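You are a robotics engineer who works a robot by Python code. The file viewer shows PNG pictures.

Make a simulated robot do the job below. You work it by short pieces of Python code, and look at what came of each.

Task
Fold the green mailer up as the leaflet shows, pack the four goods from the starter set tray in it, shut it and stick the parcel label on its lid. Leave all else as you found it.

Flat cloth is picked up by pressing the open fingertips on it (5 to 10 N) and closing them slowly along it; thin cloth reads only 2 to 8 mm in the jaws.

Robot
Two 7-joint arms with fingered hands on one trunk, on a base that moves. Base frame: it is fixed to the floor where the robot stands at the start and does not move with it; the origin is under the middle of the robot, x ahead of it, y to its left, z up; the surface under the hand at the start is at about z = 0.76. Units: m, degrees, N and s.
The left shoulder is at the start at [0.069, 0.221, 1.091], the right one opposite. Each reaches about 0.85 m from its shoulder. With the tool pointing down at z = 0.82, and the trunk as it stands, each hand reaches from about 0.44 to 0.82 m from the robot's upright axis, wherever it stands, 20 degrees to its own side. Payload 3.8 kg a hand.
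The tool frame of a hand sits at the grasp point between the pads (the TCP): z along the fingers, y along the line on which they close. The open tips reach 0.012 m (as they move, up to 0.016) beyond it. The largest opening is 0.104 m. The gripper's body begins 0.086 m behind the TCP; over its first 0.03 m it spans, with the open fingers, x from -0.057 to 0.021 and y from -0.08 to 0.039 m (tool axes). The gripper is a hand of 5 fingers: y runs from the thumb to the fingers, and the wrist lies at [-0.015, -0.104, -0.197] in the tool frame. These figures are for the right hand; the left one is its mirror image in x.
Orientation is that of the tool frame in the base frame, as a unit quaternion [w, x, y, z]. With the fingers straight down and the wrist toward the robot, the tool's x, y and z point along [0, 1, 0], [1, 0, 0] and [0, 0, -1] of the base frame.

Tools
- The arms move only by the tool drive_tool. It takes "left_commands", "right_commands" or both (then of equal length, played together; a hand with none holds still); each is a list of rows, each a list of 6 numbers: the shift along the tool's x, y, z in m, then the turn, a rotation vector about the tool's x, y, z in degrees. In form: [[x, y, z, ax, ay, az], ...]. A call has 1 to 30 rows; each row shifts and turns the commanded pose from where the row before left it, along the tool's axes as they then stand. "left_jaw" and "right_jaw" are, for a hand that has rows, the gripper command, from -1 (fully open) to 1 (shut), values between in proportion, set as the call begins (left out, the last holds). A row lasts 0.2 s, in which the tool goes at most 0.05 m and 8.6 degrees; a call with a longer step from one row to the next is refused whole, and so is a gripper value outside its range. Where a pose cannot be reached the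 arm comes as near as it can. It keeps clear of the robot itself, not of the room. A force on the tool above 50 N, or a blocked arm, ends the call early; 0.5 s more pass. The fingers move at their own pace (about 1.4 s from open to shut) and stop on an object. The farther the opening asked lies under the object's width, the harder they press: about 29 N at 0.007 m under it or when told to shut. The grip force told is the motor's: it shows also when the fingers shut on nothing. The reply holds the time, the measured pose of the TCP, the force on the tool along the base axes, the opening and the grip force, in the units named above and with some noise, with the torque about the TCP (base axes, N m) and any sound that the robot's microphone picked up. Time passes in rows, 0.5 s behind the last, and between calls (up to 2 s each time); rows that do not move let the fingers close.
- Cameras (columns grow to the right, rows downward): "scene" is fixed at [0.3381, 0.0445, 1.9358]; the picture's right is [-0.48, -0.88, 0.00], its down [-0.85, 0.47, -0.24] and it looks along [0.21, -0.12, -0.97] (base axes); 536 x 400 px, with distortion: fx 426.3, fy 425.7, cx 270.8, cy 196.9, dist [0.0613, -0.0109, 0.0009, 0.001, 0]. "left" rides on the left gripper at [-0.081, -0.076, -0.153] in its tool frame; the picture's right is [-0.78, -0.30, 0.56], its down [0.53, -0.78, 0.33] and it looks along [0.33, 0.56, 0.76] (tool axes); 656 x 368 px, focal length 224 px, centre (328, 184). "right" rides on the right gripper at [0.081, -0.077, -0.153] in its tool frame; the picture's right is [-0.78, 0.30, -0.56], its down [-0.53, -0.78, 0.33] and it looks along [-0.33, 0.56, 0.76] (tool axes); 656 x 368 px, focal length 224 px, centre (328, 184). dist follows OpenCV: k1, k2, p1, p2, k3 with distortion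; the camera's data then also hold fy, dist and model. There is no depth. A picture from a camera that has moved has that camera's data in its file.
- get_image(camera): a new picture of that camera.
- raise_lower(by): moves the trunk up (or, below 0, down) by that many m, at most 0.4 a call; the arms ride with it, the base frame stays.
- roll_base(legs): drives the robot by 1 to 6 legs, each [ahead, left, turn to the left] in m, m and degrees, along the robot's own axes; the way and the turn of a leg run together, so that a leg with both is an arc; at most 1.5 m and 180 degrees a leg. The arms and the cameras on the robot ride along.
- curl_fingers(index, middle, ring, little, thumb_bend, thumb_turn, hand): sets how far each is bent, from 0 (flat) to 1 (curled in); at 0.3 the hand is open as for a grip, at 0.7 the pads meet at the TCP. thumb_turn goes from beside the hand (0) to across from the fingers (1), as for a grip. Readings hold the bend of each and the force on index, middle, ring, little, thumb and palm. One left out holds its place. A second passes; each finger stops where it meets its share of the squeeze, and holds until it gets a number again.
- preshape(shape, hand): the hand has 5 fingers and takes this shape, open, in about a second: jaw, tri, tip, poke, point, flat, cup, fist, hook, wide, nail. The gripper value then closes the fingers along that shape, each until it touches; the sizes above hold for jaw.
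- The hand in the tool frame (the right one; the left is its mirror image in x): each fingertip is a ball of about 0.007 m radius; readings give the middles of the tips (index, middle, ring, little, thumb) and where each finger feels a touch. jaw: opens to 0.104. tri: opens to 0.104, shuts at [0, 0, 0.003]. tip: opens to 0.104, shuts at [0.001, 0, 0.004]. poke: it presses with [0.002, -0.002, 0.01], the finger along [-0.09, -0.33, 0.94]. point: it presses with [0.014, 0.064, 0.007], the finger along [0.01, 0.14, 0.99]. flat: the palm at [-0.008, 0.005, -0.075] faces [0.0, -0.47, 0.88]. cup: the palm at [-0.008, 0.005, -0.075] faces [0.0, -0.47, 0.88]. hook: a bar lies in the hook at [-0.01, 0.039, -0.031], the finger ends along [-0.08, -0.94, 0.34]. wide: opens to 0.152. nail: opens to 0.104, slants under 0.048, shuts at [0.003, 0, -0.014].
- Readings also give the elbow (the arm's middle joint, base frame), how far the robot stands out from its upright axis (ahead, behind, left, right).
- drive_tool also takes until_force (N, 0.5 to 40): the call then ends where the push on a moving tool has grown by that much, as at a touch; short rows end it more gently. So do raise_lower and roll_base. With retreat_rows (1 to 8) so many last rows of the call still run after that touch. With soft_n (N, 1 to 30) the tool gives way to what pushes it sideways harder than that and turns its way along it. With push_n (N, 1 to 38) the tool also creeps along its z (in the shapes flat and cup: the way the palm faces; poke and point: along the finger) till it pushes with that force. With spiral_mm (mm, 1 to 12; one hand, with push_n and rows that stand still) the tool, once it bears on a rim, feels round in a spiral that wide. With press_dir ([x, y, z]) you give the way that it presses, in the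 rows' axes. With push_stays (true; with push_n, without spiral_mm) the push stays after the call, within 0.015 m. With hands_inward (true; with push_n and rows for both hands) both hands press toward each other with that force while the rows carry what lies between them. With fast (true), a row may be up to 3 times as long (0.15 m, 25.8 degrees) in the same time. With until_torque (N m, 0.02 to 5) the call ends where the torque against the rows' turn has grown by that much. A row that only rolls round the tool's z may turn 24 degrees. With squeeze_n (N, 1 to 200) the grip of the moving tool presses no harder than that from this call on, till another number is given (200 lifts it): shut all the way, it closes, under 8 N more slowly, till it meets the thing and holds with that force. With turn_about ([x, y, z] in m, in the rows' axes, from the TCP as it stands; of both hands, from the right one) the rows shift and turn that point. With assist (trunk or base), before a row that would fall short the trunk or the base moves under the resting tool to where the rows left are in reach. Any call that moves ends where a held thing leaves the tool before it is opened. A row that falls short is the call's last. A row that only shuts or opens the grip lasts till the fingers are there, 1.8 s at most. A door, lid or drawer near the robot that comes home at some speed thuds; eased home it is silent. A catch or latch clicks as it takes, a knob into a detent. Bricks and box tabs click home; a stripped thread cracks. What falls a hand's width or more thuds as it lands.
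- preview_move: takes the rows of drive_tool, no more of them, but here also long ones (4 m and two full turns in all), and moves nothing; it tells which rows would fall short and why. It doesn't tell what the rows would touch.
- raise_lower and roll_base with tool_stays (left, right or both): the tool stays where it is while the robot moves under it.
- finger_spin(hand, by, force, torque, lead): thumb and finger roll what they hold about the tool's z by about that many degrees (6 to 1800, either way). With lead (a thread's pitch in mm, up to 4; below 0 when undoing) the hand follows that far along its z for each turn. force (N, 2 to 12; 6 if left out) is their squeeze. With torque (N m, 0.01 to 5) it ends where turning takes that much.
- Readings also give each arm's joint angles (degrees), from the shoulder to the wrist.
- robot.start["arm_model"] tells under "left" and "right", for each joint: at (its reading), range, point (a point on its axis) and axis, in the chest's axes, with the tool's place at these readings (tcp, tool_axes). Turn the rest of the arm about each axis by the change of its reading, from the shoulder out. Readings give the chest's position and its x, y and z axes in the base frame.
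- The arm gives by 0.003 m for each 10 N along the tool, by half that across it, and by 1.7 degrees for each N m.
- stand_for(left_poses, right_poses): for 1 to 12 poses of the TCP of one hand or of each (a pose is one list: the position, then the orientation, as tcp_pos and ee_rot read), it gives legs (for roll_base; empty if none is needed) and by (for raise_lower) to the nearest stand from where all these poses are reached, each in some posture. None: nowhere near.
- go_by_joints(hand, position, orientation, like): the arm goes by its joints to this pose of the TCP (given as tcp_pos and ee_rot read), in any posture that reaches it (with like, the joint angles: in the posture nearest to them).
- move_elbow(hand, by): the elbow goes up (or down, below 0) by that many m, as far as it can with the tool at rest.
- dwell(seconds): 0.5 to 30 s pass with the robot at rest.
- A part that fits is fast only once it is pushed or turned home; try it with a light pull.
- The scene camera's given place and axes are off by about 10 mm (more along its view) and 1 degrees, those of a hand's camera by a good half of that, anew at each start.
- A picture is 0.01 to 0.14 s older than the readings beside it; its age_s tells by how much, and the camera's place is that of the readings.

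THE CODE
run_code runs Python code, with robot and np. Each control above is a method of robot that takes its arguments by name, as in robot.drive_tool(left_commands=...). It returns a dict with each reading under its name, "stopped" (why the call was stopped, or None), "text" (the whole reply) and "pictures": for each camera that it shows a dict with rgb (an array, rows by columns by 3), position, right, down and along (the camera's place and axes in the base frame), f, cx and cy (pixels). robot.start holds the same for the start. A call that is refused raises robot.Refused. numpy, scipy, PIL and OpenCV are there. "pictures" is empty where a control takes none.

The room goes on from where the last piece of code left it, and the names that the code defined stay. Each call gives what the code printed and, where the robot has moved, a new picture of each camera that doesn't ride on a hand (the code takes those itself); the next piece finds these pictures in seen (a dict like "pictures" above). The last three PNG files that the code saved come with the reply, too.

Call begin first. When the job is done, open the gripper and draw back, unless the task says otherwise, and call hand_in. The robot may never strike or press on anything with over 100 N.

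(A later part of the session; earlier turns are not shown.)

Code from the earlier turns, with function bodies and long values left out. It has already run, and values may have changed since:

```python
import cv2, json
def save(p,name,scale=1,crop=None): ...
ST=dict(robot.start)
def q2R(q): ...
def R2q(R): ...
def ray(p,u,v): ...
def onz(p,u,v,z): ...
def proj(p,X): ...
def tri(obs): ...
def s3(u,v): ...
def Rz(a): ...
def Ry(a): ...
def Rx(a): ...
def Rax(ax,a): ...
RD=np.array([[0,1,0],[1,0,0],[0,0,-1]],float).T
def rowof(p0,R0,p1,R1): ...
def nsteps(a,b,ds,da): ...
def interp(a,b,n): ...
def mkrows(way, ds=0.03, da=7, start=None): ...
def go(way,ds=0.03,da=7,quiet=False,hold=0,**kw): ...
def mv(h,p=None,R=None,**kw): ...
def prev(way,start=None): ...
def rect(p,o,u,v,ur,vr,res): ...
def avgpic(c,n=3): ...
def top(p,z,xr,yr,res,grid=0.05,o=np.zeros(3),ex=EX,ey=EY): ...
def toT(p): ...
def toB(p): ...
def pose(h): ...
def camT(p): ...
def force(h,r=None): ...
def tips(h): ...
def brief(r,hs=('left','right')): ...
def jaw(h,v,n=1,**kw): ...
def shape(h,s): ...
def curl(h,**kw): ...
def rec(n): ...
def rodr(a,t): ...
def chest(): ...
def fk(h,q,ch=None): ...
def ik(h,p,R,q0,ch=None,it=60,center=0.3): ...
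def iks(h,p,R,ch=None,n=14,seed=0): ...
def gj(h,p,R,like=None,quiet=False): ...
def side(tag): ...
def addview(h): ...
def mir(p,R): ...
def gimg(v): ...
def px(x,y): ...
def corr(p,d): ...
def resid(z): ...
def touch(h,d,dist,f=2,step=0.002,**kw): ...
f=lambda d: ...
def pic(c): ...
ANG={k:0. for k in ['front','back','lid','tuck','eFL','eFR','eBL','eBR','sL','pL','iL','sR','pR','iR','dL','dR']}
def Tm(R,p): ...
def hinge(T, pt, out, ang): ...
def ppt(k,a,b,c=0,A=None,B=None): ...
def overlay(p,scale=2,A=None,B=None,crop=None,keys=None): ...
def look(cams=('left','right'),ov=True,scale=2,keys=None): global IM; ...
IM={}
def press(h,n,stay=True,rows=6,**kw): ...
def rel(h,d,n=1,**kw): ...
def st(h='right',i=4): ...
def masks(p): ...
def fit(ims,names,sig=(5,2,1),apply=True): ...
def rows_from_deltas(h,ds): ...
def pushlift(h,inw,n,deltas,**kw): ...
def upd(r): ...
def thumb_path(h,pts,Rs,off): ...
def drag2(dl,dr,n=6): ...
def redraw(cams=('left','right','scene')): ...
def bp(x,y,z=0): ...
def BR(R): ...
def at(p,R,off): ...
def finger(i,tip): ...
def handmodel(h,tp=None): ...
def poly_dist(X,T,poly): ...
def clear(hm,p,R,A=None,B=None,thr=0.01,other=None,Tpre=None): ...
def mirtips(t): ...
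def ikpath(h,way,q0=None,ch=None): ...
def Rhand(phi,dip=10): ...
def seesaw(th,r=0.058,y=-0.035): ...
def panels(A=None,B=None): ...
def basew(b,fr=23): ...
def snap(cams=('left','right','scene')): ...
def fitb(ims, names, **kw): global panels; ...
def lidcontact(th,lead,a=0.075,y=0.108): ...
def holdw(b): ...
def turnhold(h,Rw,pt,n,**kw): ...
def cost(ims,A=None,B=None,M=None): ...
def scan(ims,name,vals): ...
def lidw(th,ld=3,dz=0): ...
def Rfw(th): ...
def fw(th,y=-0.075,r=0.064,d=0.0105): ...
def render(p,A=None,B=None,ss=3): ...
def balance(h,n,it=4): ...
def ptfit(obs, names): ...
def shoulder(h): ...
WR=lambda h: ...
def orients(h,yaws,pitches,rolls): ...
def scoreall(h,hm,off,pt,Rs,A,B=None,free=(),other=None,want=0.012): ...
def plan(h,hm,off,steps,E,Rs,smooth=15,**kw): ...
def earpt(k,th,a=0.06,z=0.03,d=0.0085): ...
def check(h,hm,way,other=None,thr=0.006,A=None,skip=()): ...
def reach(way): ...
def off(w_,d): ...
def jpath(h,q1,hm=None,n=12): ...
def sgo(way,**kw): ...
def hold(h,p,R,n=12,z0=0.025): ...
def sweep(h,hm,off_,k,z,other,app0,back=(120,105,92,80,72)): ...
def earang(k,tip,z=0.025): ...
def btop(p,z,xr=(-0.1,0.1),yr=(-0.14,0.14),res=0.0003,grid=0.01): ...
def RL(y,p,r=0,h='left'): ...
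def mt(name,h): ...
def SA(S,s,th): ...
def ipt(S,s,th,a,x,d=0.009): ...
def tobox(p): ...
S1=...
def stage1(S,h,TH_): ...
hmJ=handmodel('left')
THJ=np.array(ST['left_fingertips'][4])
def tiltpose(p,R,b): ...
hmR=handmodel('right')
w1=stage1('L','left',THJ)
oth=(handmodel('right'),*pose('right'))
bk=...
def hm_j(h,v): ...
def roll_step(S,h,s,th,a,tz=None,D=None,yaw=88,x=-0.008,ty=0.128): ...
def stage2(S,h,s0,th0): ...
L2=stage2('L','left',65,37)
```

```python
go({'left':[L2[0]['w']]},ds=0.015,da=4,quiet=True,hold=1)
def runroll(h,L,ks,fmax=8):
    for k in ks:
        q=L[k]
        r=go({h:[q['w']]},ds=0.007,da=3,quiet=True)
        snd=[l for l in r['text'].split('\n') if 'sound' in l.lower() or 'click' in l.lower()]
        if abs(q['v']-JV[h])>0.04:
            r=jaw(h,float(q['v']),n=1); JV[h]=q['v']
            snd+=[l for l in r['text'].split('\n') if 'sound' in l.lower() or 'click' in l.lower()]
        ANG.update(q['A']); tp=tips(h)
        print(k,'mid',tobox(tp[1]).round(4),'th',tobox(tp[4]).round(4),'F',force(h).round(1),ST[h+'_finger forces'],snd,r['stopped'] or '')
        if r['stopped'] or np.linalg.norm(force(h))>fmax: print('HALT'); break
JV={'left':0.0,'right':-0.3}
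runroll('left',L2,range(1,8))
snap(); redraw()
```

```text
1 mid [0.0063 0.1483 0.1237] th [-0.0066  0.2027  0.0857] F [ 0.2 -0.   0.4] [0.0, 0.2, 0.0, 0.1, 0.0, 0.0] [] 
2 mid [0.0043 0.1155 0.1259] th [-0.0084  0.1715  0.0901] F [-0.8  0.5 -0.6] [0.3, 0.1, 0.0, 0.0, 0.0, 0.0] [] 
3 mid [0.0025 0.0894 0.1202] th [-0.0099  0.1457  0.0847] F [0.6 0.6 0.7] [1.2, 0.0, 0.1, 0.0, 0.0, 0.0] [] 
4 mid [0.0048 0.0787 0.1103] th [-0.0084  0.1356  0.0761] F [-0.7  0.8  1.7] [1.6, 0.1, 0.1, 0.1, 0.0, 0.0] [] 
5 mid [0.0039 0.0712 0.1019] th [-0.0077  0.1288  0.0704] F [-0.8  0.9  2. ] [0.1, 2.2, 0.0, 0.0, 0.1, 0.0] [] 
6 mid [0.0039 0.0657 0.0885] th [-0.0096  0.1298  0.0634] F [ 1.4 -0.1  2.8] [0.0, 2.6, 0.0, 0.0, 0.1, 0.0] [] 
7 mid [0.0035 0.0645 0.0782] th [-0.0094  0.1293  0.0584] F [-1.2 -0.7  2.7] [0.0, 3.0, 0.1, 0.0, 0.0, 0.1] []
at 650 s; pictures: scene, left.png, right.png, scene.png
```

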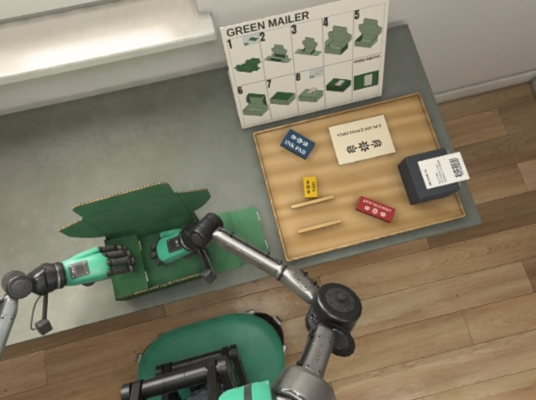

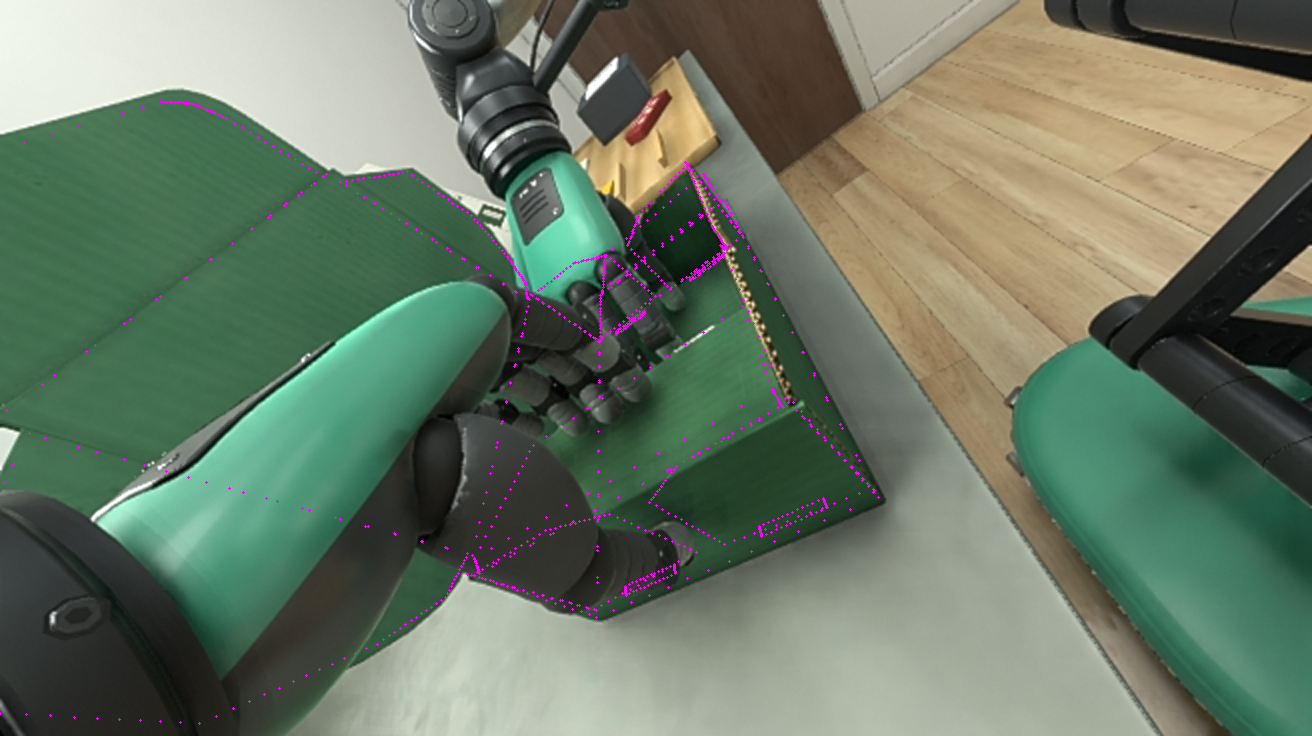

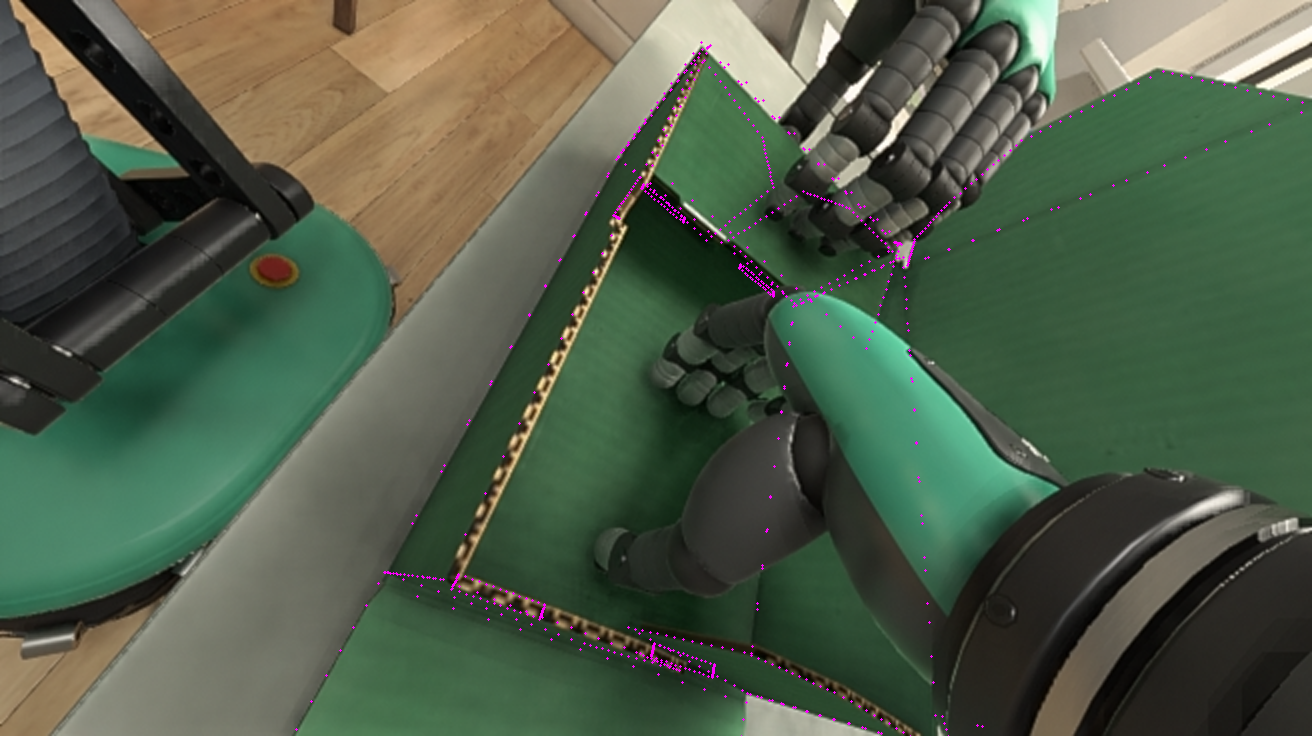

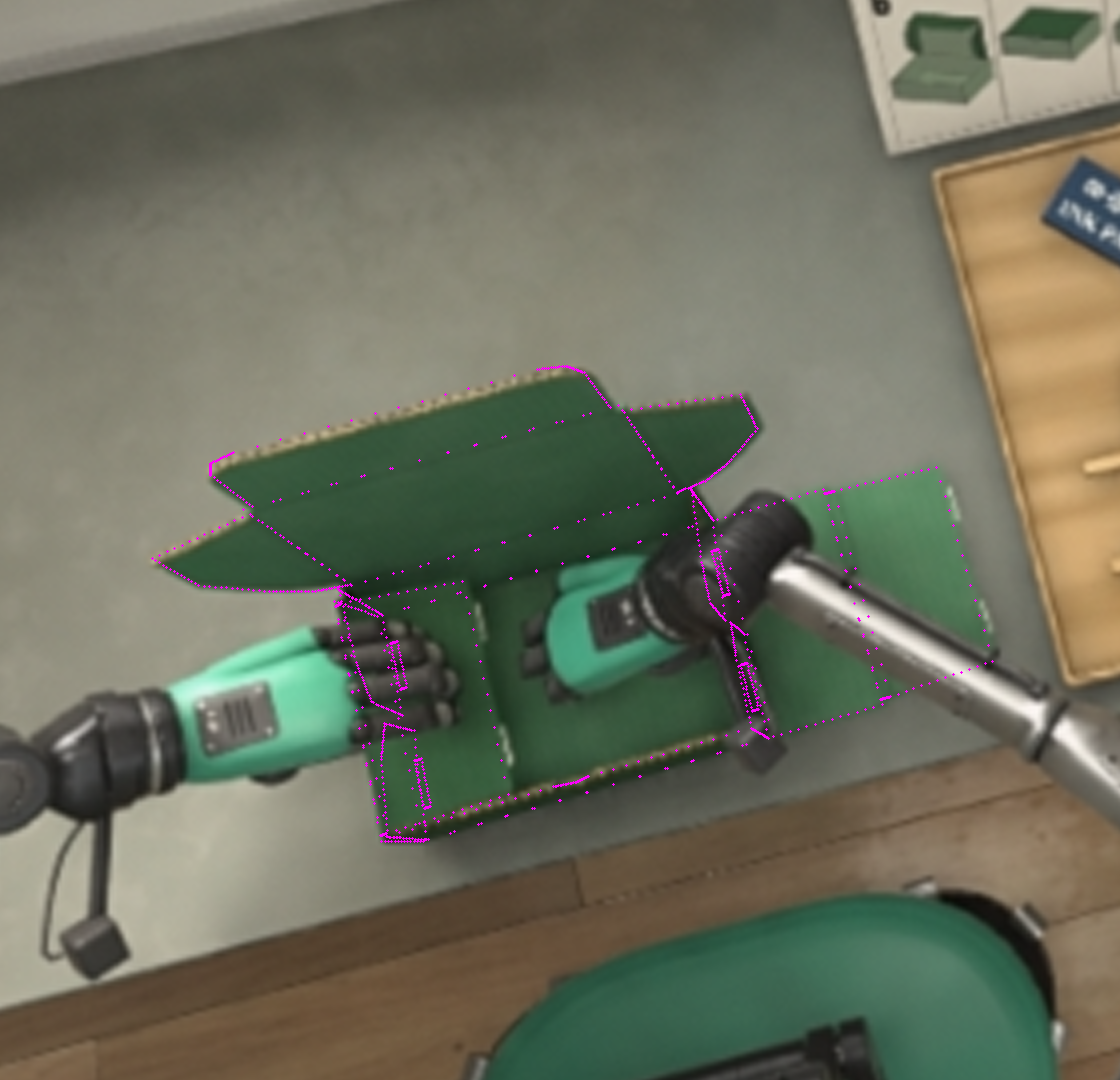

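```python
runroll('left',L2,range(8,13))
snap(); redraw(('left','right'))
```

```text
8 mid [0.005  0.07   0.0632] th [-0.0078  0.1295  0.0506] F [-0.1 -0.   1. ] [0.2, 1.5, 0.0, 0.0, 0.1, 0.1] [] 
9 mid [0.0026 0.0724 0.0516] th [-0.0096  0.1254  0.0444] F [-0.3  0.4  0.6] [1.1, 1.2, 0.2, 0.0, 4.8, 0.1] [] 
left p [-0.1205  0.0823  0.0497] F [-0.8 -1.2  2.4] w 0.04 g 0.0 ff [0.3, 1.5, 0.0, 0.0, 0.0, 0.0] j [21, 35, -34, 101, 71, -70, -56]
STOPPED: stopped in row 2 (left hand): the held thing left the tool; the commanded pose is now the measured one
stopped in row 2 (left hand): the held thing left the tool; the commanded pose is now the measured one
10 mid [0.005  0.0798 0.0458] th [-0.0077  0.1253  0.0454] F [-0.1  1.4  0.1] [1.7, 0.6, 0.2, 0.0, 4.7, 0.0] [] 
11 mid [0.004  0.0857 0.0397] th [-0.0078  0.1276  0.0396] F [ 1.5 -0.7 -0.6] [1.4, 0.7, 0.3, 0.0, 2.5, 0.0] [] 
12 mid [0.0028 0.0945 0.0369] th [-0.0092  0.126   0.0356] F [-0.7  3.3  1.2] [1.0, 0.0, 0.7, 0.0, 4.6, 0.0] []
at 660 s; pictures: scene, left.png, right.png
```

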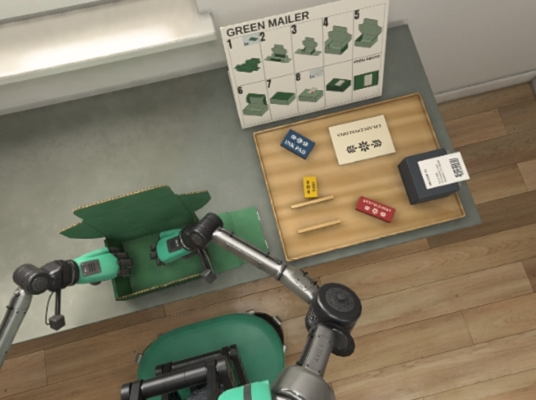

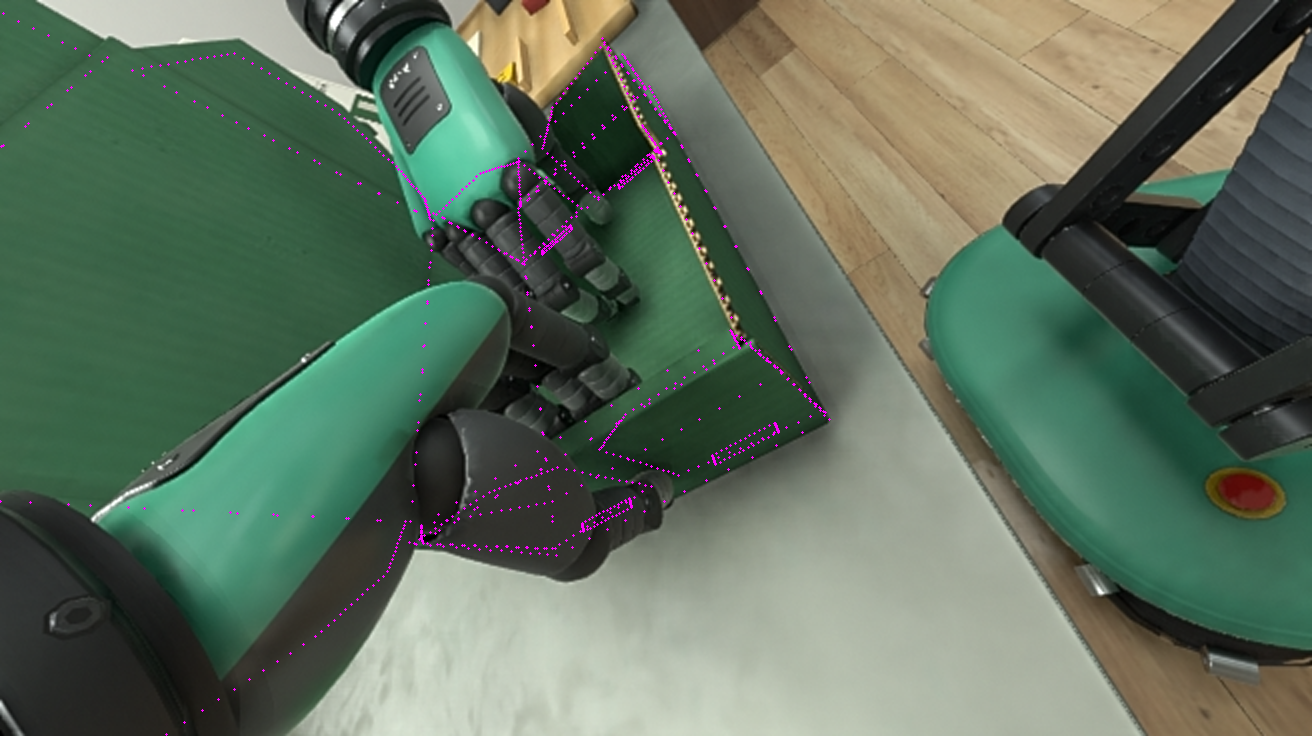

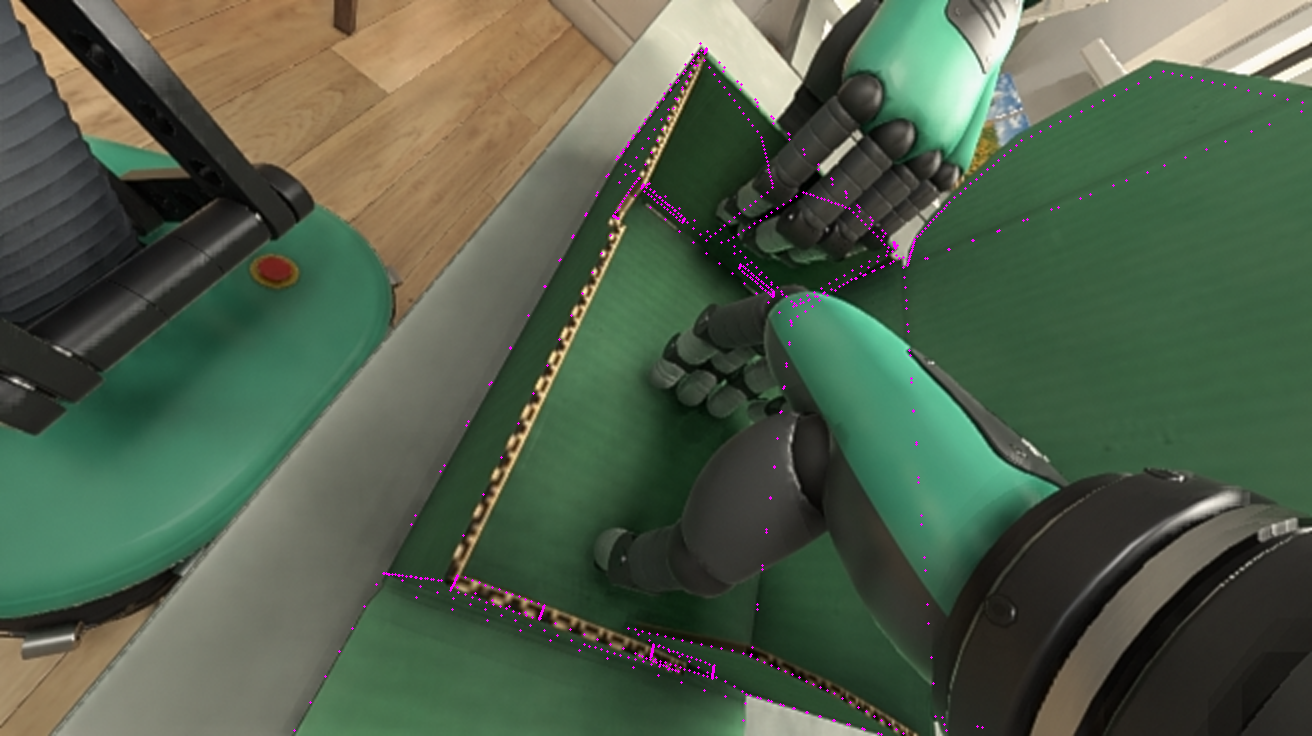

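```python
runroll('left',L2,range(13,15),fmax=12)
print(ST['text'][-900:])
snap(); redraw(('left','right'))
```

```text
13 mid [0.0024 0.0958 0.0344] th [-0.0094  0.1238  0.0336] F [1.  1.9 1.3] [3.8, 2.2, 1.6, 1.2, 10.7, 0.0] [] 
14 mid [0.0043 0.1042 0.033 ] th [-0.0086  0.1234  0.0334] F [-1.7  1.9  1.7] [8.8, 3.7, 0.9, 1.7, 17.4, 0.0] [] 
essing with: 20
right_wrist_torque: [-0.02, 0.07, 0.0]
right_width: 0.0655
right_gripper_force: 1.0
right_shape: jaw
right_bend: [0.45, 0.45, 0.44, 0.44, 0.45, 0.99]
right_finger forces: [6.7, 4.0, 0.1, 0.0, 9.1, 0.1]
right_fingertips: [[0.006, 0.0394, 0.0044], [-0.0105, 0.0405, 0.0035], [-0.028, 0.0413, -0.0001], [-0.043, 0.0423, -0.0125], [0.0014, -0.0436, 0.0016]]
right_touch: [[0.0106, 0.042, 0.0125], [-0.0086, 0.0401, 0.0116], -, -, [0.005, -0.0483, 0.011]]
right_joint angles: [39.4, 39.1, -61.1, 93.0, 80.0, -56.8, -54.9]
right_elbow: [0.2561, -0.0546, 1.0313]
left joints allow a turn about the tool's z of: [150.0, -120.0]
trunk travel left (down, up): [-0.297, 0.16]
robot x, y, heading: [0.1732, 0.3657, -13.9]
stands out: [0.473, 0.38, 0.456, 0.463]
chest position: [0.1623, 0.3676, 1.2246]
chest axes: [[0.9671, -0.2454, -0.0668], [0.2459, 0.9693, -0.0004], [0.0648, -0.016, 0.9978]]
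at 664 s; pictures: scene, left.png, right.png
```

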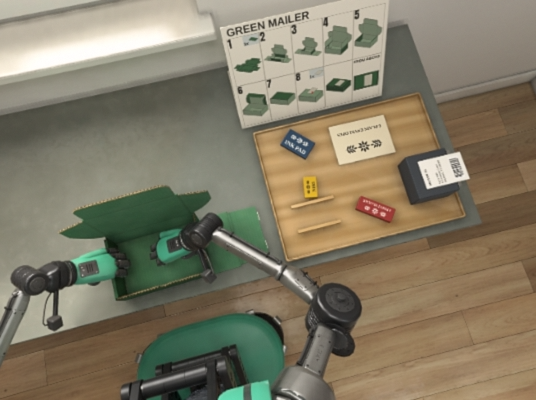

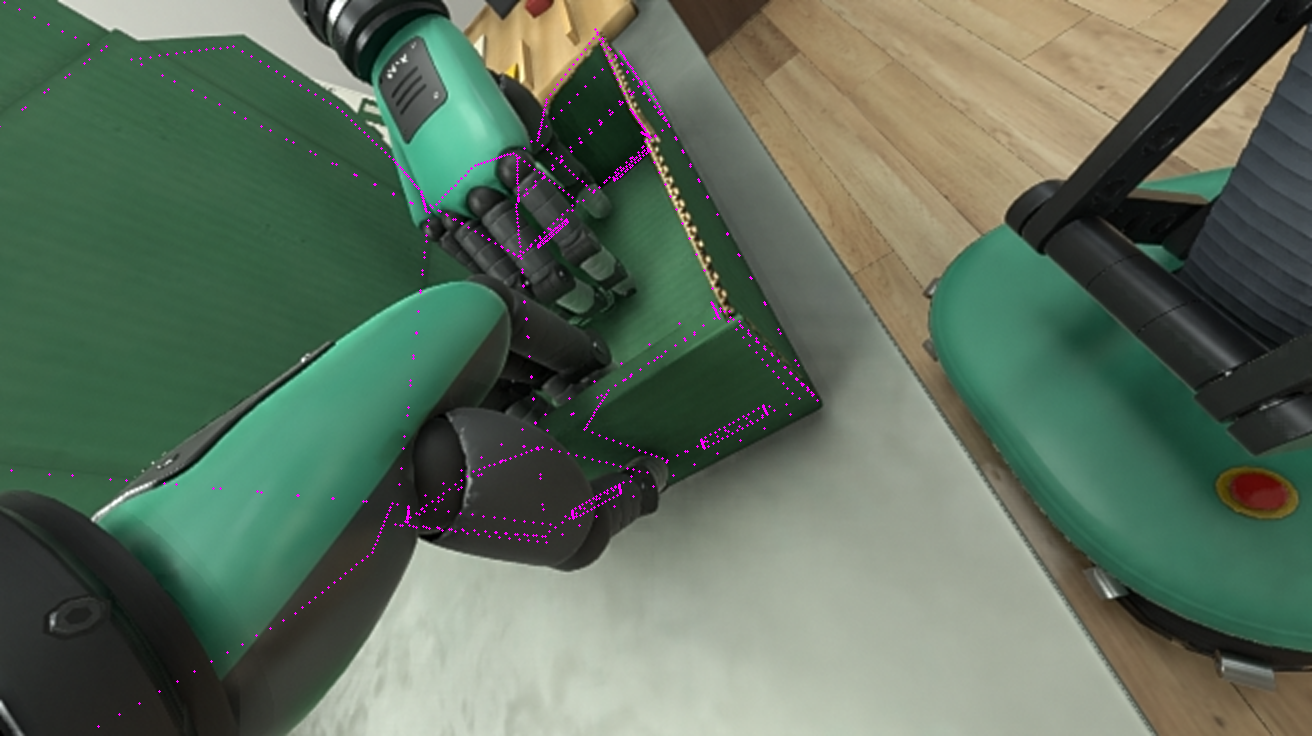

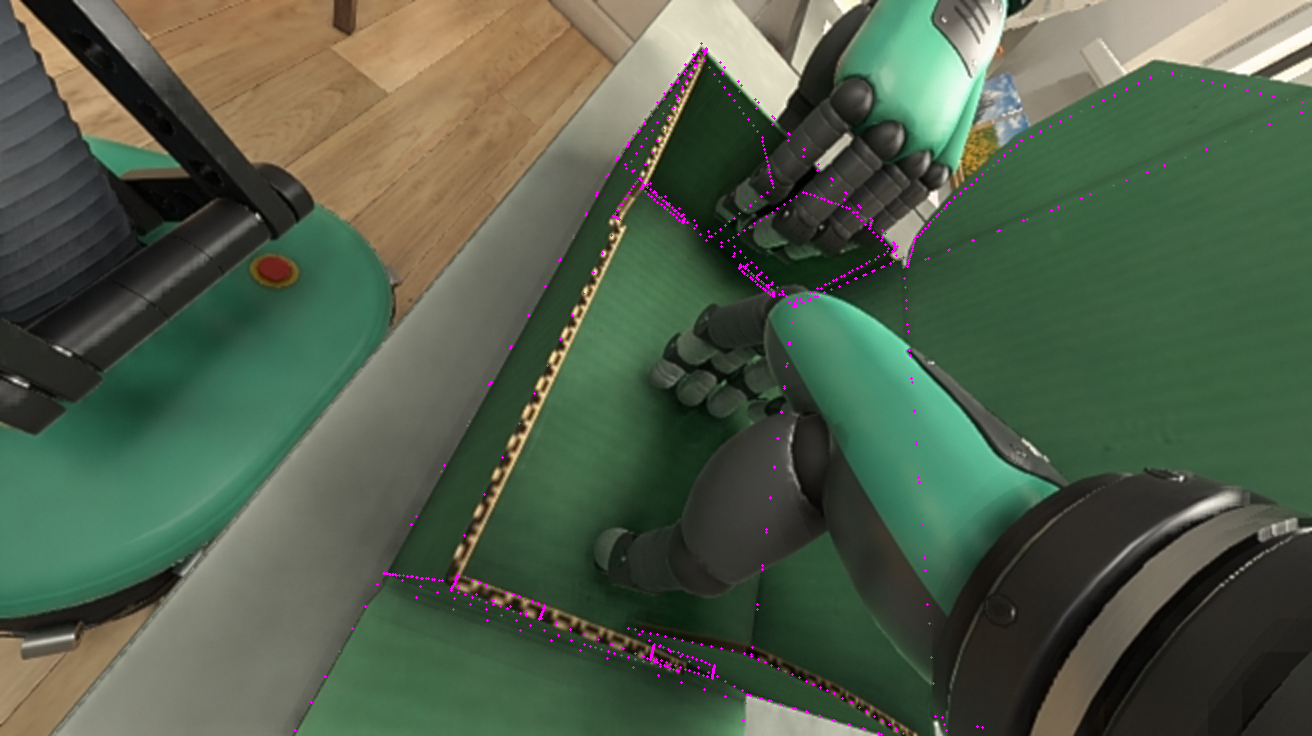

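```python
print([k for k in ST if not k.startswith(('left','right','stopped'))])
print(ST['text'][:700])
r=jaw('left',1.0,n=3); print(r['text'][:600]); print([k for k in r])
snap(('right',)); save(IM['right'],'a.png',4,(290,10,500,170))
```

```text
['text', 'clock', 'trunk travel left (down, up)', 'robot x, y, heading', 'stands out', 'chest position', 'chest axes', 'pictures', 'arm_model']
clock: 663.7
left_tcp_pos: [0.5855, 0.3602, 0.7945]
left_ee_rot: [0.026, 0.996, -0.087, 0.0]
left_force: [-1.2, 2.3, 1.7]
left_mean force: [-1.74, -0.48, 3.44]
left_wrist_torque: [-0.04, -0.04, -0.14]
left_width: 0.0148
left_gripper_force: 20.2
left_shape: jaw
left_bend: [0.69, 0.68, 0.66, 0.67, 0.66, 1.0]
left_finger forces: [8.8, 3.7, 0.9, 1.7, 17.4, 0.0]
left_fingertips: [[-0.0051, 0.0108, 0.0019], [0.0111, 0.0125, 0.0022], [0.0287, 0.0146, -0.0009], [0.0418, 0.0148, -0.0117], [-0.0012, -0.007, 0.0007]]
left_touch: [[-0.0053, 0.0069, 0.0021], [0.0114, 0.0072, 0.0021], [0.0273, 0.0081, -0.0008], [0.0419, 0.0084, -0.0134], [-0.0015, -0.0038, 0.0011]]
left_joint angles: [20.0, 35.3, -34.0, 9
clock: 664.4
left_tcp_pos: [0.5867, 0.3593, 0.7938]
left_ee_rot: [0.026, 0.996, -0.088, 0.0]
left_force: [-0.7, 1.9, 2.5]
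left_mean force: [-1.02, 1.9, 2.89]
left_wrist_torque: [0.04, -0.04, -0.22]
left_width: 0.0112
left_gripper_force: 29.3
left_shape: jaw
left_bend: [0.69, 0.68, 0.67, 0.67, 0.67, 1.0]
left_finger forces: [11.5, 5.9, 2.2, 3.2, 24.6, 0.0]
left_fingertips: [[-0.0069, 0.0104, 0.0036], [0.0103, 0.0123, 0.0026], [0.0267, 0.0124, 0.0003], [0.0418, 0.0128, -0.0129], [-0.0012, -0.0081, 0.0013]]
left_touch: [[-0.0066, 0.0059, 0.0034], [0.0088, 0.0061, 0.0012], [0.0275, 0.008, -0.0012]
['stopped', 'text', 'clock', 'left_tcp_pos', 'left_ee_rot', 'left_force', 'left_mean force', 'left_wrist_torque', 'left_width', 'left_gripper_force', 'left_shape', 'left_bend', 'left_finger forces', 'left_fingertips', 'left_touch', 'left_joint angles', 'left_elbow', 'right_tcp_pos', 'right_ee_rot', 'right_force', 'right_mean force', 'right_still pressing with', 'right_wrist_torque', 'right_width', 'right_gripper_force', 'right_shape', 'right_bend', 'right_finger forces', 'right_fingertips', 'right_touch', 'right_joint angles', 'right_elbow', "left joints allow a turn about the tool's z of", 'trunk travel left (down, up)', 'robot x, y, heading', 'stands out', 'chest position', 'chest axes', 'pictures']
at 664 s; pictures: scene, a.png
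```

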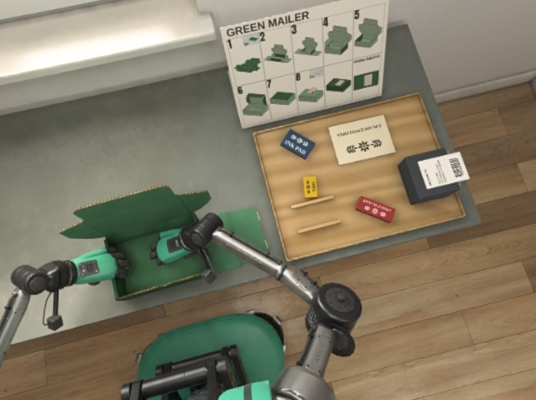

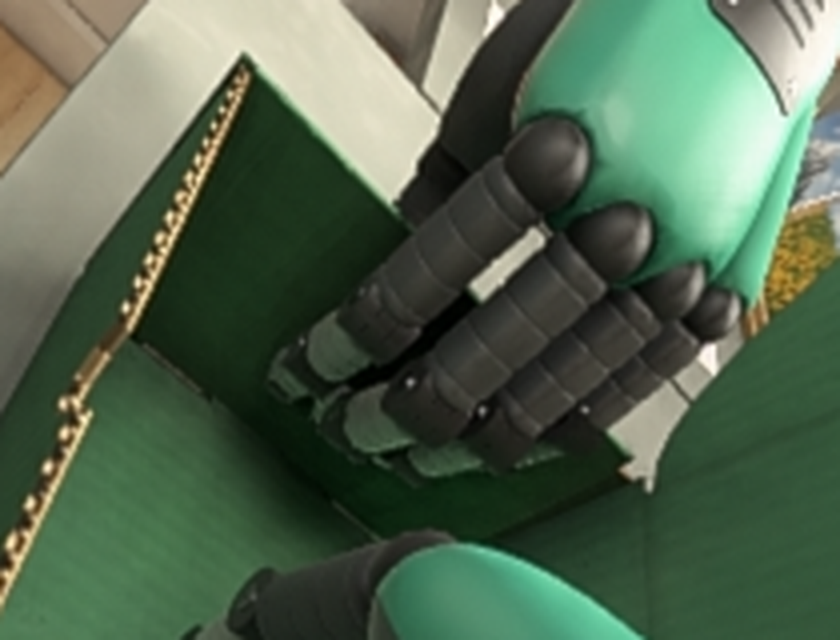

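```python
SOUNDS=[]
_upd=upd
def upd(r):
    for k in r:
        if 'sound' in k.lower() or 'heard' in k.lower() or 'micro' in k.lower(): SOUNDS.append((r.get('clock'),k,r[k])); print('SOUND',k,r[k])
    return _upd(r)
a0=avgpic('right',4)
r=jaw('left',0.55,n=3); st('left',1); print(ST['left_width'])
a1=avgpic('right',4)
def zoom(p,crop,s=8,g=0.6):
    x0,y0,x1,y1=crop; im=(np.clip(p['rgb'][y0:y1,x0:x1]/255.,0,1)**g*255).astype(np.uint8)
    return cv2.resize(im,None,fx=s,fy=s,interpolation=cv2.INTER_CUBIC)
from PIL import Image
Image.fromarray(np.hstack([zoom(a,(310,75,400,155)) for a in (a0,a1)])).save('a.png')
```

```text
left tip [-0.1076  0.0774  0.0309] F [-0.6  0.8  0.1] ff [0.0, 0.0, 0.0, 0.0, 0.0, 0.0] touch None 
0.0255
at 666 s; pictures: scene, a.png
```

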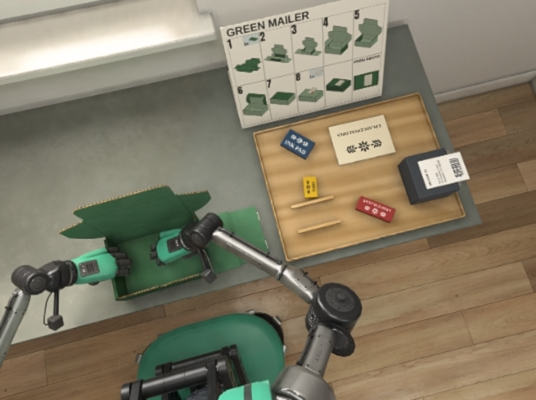

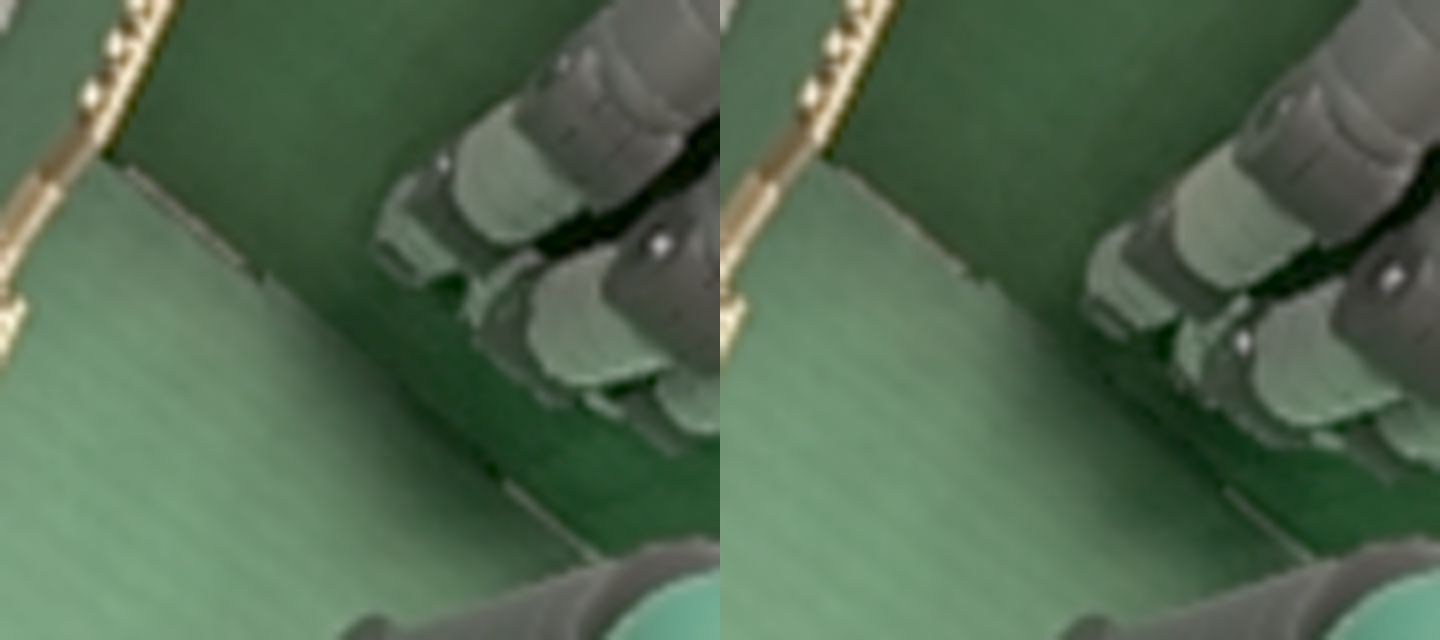

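```python
jaw('left',0.2,n=2); JV['left']=0.2
rel('left',[0,0,0.07],6)
FT=np.array(ST['left_fingertips'][1]); FT=(FT+np.array(ST['left_fingertips'][0]))/2
Rq=RL(90,-8)
w=at(bp(0,0.1148,0.097),Rq,FT)
print(clear(handmodel('left'),*at(bp(0,0.1148,0.084),Rq,FT),thr=0.008))
sgo({'left':[w]},ds=0.01,quiet=True,hold=1)
r=touch('left',[0,0,-1],0.018,6,0.001); st('left',1); print(tobox(tips('left')[1]),tobox(tips('left')[0]))
r=upd(robot.dwell(seconds=0.5)); st('left',1)
a2=avgpic('right',4)
Image.fromarray(np.hstack([zoom(a,(310,15,470,155),4) for a in (a1,a2)])).save('a.png')
```

```text
[(-1, 'pL', 'indextip'), (-1, 'pL', 'middletip'), (0, 'iL', 'indextip'), (0, 'iL', 'middletip'), (0, 'sL', 'indextip'), (0, 'sL', 'middletip'), (2, 'pL', 'ringtip'), (3, 'iL', 'ringtip'), (4, 'sL', 'ringtip'), (7, 'eBL', 'ringtip')]
left tip [-0.1023  0.0952  0.0855] F [-0.2 -0.3 -0.6] ff [0.2, 0.0, 0.0, 0.0, 0.1, 0.1] touch None stopped in row 14 (left hand): the force on the tool changed by as much as was asked; the commanded pose now lies on the row's line, as far along as the tool got
[0.0104 0.1154 0.0855] [-0.0049  0.115   0.0864]
left tip [-0.1024  0.095   0.0852] F [0.9 0.  1.8] ff [1.0, 0.1, 0.1, 0.0, 0.0, 0.0] touch [[-0.01, 0.0285, 0.0114], None, None, None, None]
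at 674 s; pictures: scene, a.png
```

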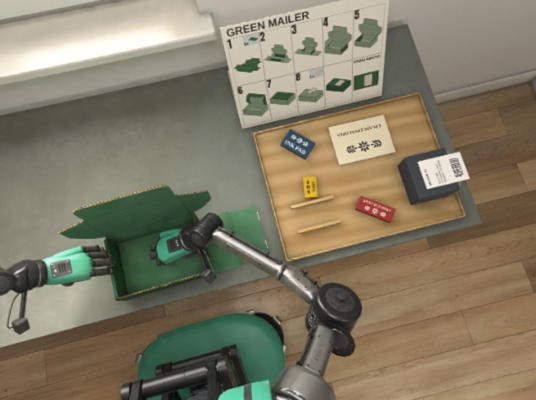

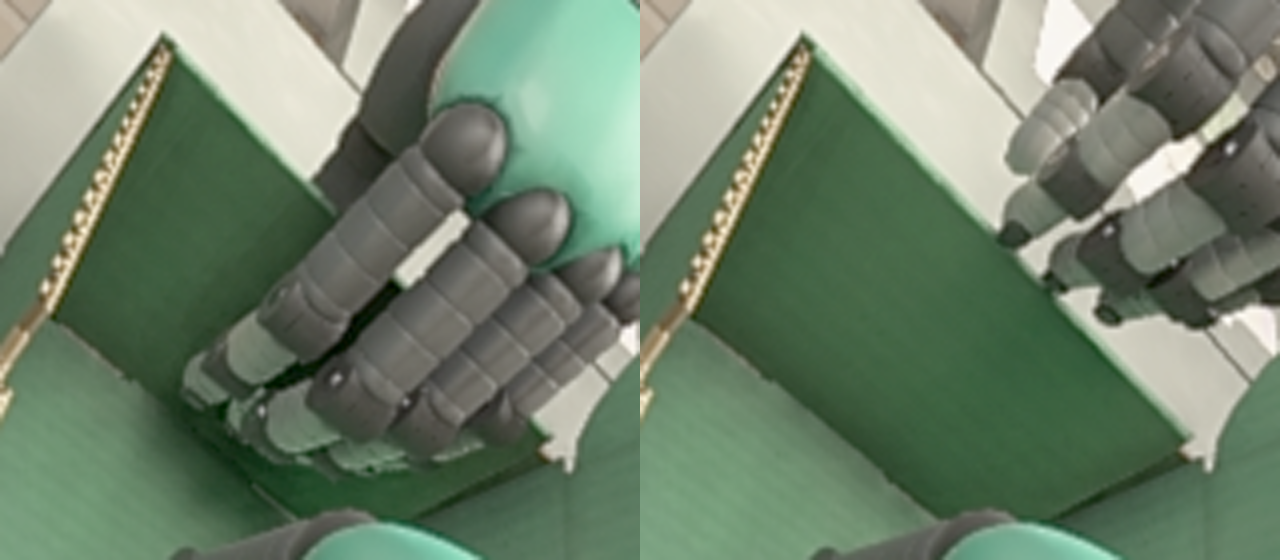

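```python
r=press('left',8,stay=False,rows=8); st('left',1); print(tobox(tips('left')[1]),tobox(tips('left')[0]))
rel('left',[0,0,0.03],3)
sgo({'left':[(bp(-0.03,0.17,0.15),BR(Rz(-40)@Ry(15)@RD))]},quiet=True,hold=1)
ANG.update(SA('L',90,180)); ANG.update(eFL=90,eBL=90)
snap(); fit([IM['left'],IM['right'],IM['scene']],['x','y','yaw','back','lid'],sig=(4,2,1)); redraw(); print(SOUNDS)
```

```text
SOUND heard click, click
left tip [-0.1032  0.0932  0.0868] F [-0.3  2.3  7.4] ff [7.7, 0.1, 0.0, 0.0, 0.0, 0.0] touch [[-0.01, 0.0292, 0.0116], None, None, None, None] 
[0.0094 0.1135 0.0868] [-0.007   0.1132  0.0863]
{'x': -0.1068, 'y': -0.0197, 'yaw': 2.4, 'back': 87.0, 'lid': -2.7}
[(675.3, 'heard', 'click, click')]
at 678 s; pictures: scene, left.png, right.png, scene.png
```

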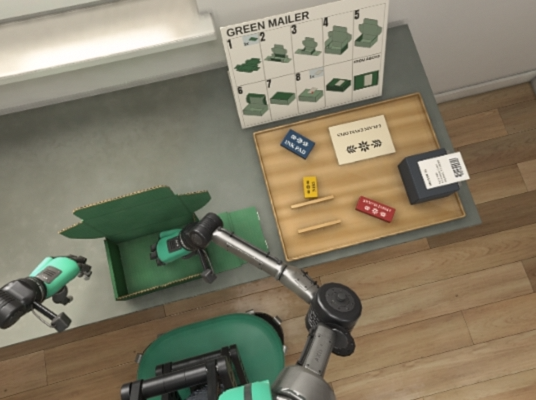

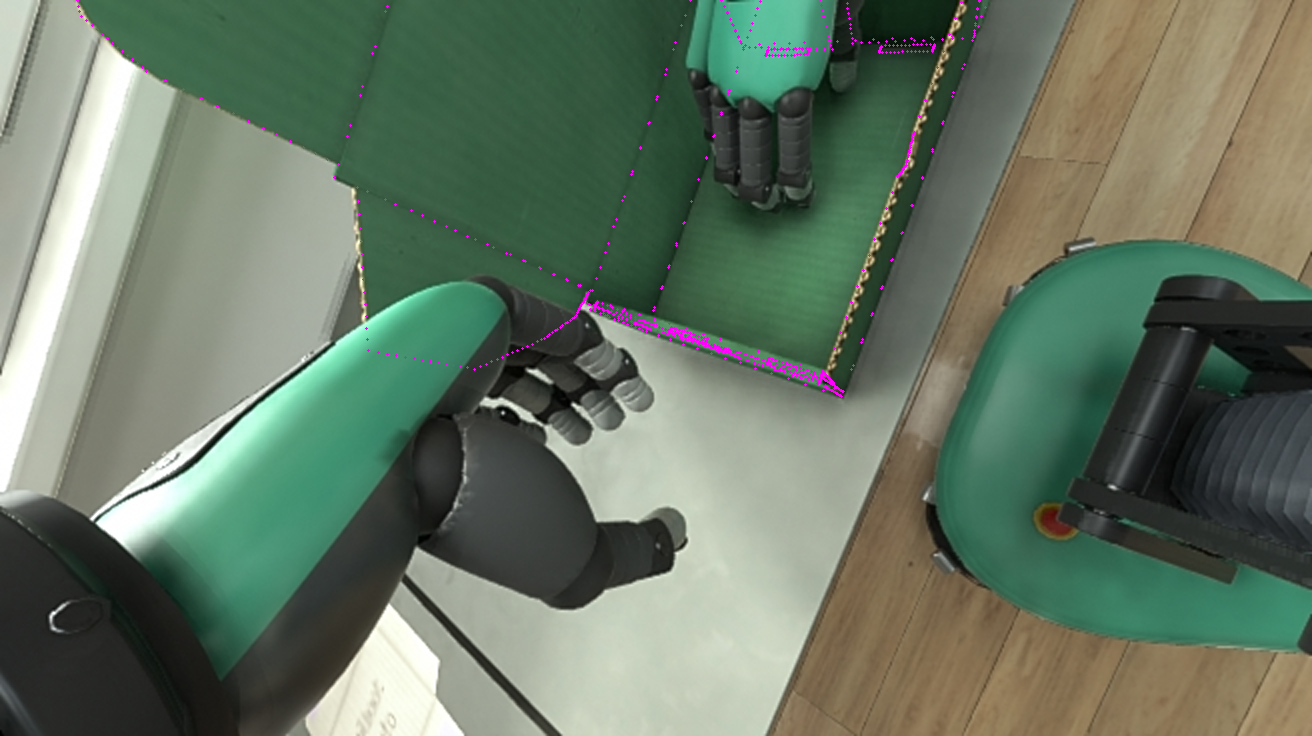

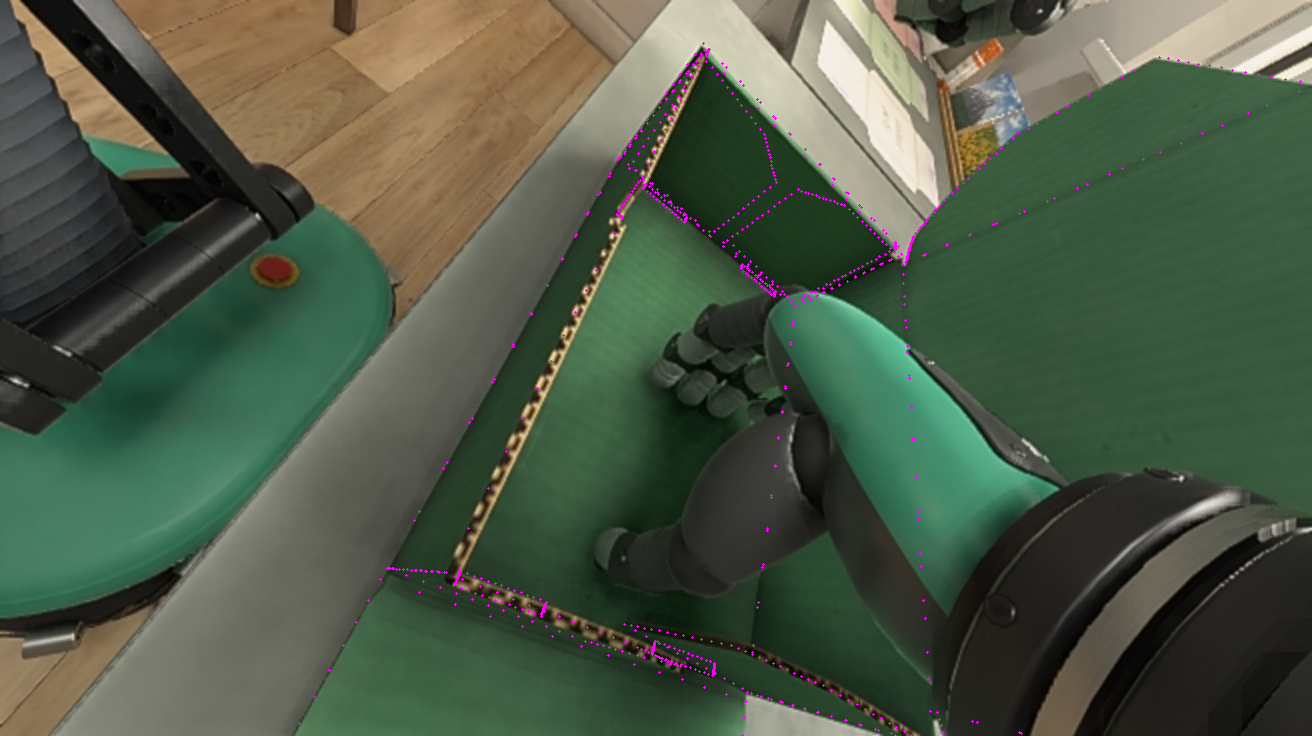

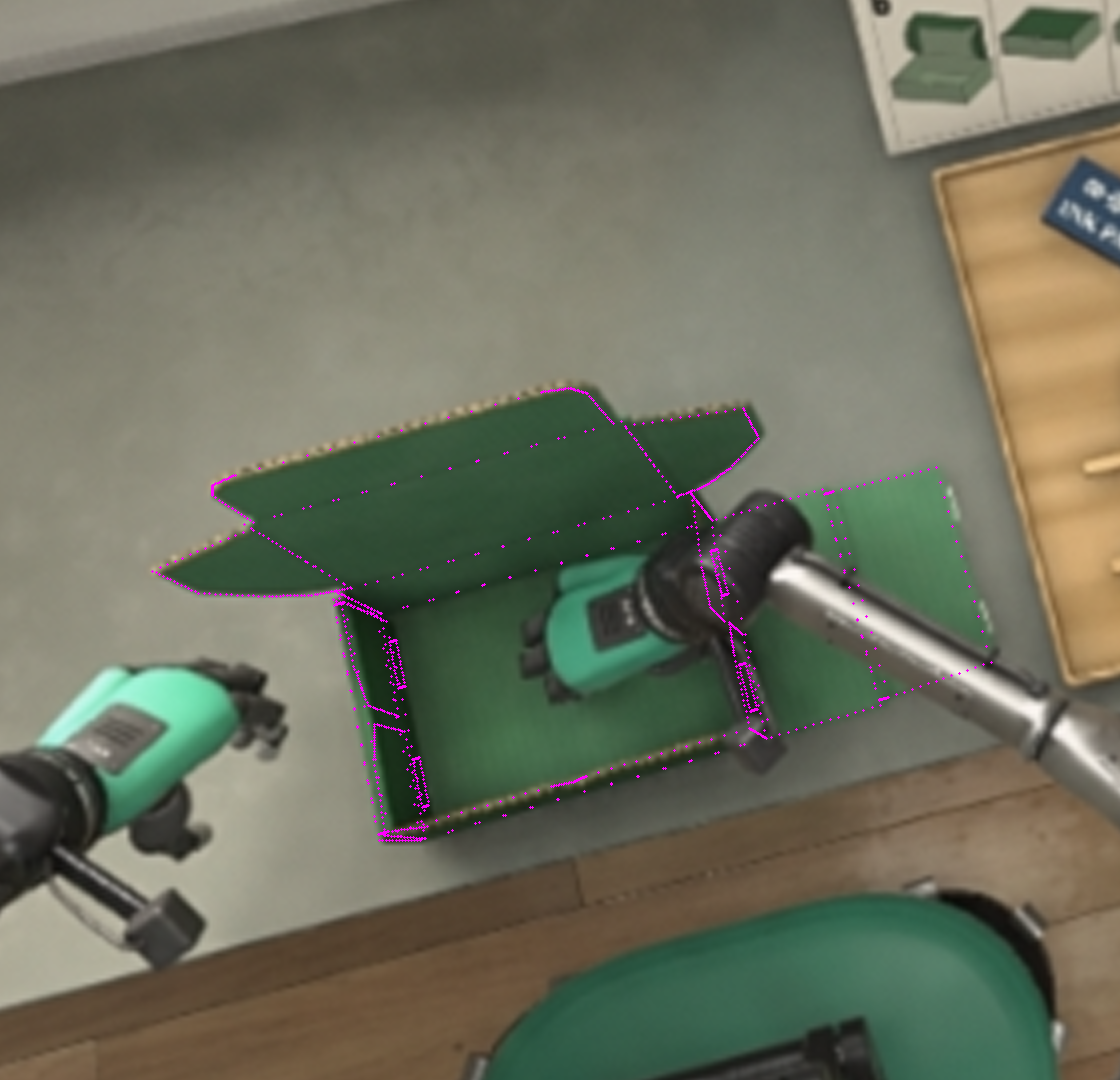

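```python
rel('right',[0,0,0.02],3); rel('right',[0,0,0.10],4)
wr=[(bp(-0.04,-0.24,0.15),BR(Rz(65)@Ry(-15)@RD))]
assert check('right',hmR,wr); sgo({'right':wr},ds=0.025,quiet=True,hold=1)
jaw('right',0.0,n=2); JV['right']=0
oth=(handmodel('right'),*pose('right'))
RP=BR(RD); pP=bp(-0.0755,-0.02,0.05); hmL=handmodel('left')
wl=[(bp(-0.07,0.06,0.13),BR(Rz(-15)@Ry(5)@RD)),(pP+[0,0,0.06],RP),(pP,RP)]
assert check('left',hmL,wl,oth) and reach({'left':wl})
go({'left':wl[:2]},ds=0.025,quiet=True,hold=1); go({'left':wl[2:]},ds=0.012,quiet=True,hold=1)
r=jaw('left',1.0,n=5,squeeze_n=16); brief(r,['left'])
snap(); fit([IM['left'],IM['right'],IM['scene']],['x','y','yaw','back','lid'],sig=(6,3,1)); redraw()
```

```text
left p [-0.1826 -0.0439  0.0511] F [-0.5  0.3 -0.1] w 0.0 g 15.9 ff [9.5, 3.0, 1.2, 0.6, 14.4, 0.0] j [16, 14, -64, 114, -17, -92, 65]
{'x': -0.1143, 'y': -0.0166, 'yaw': 7.2, 'back': 86.8, 'lid': -2.8}
at 692 s; pictures: scene, left.png, right.png, scene.png
```

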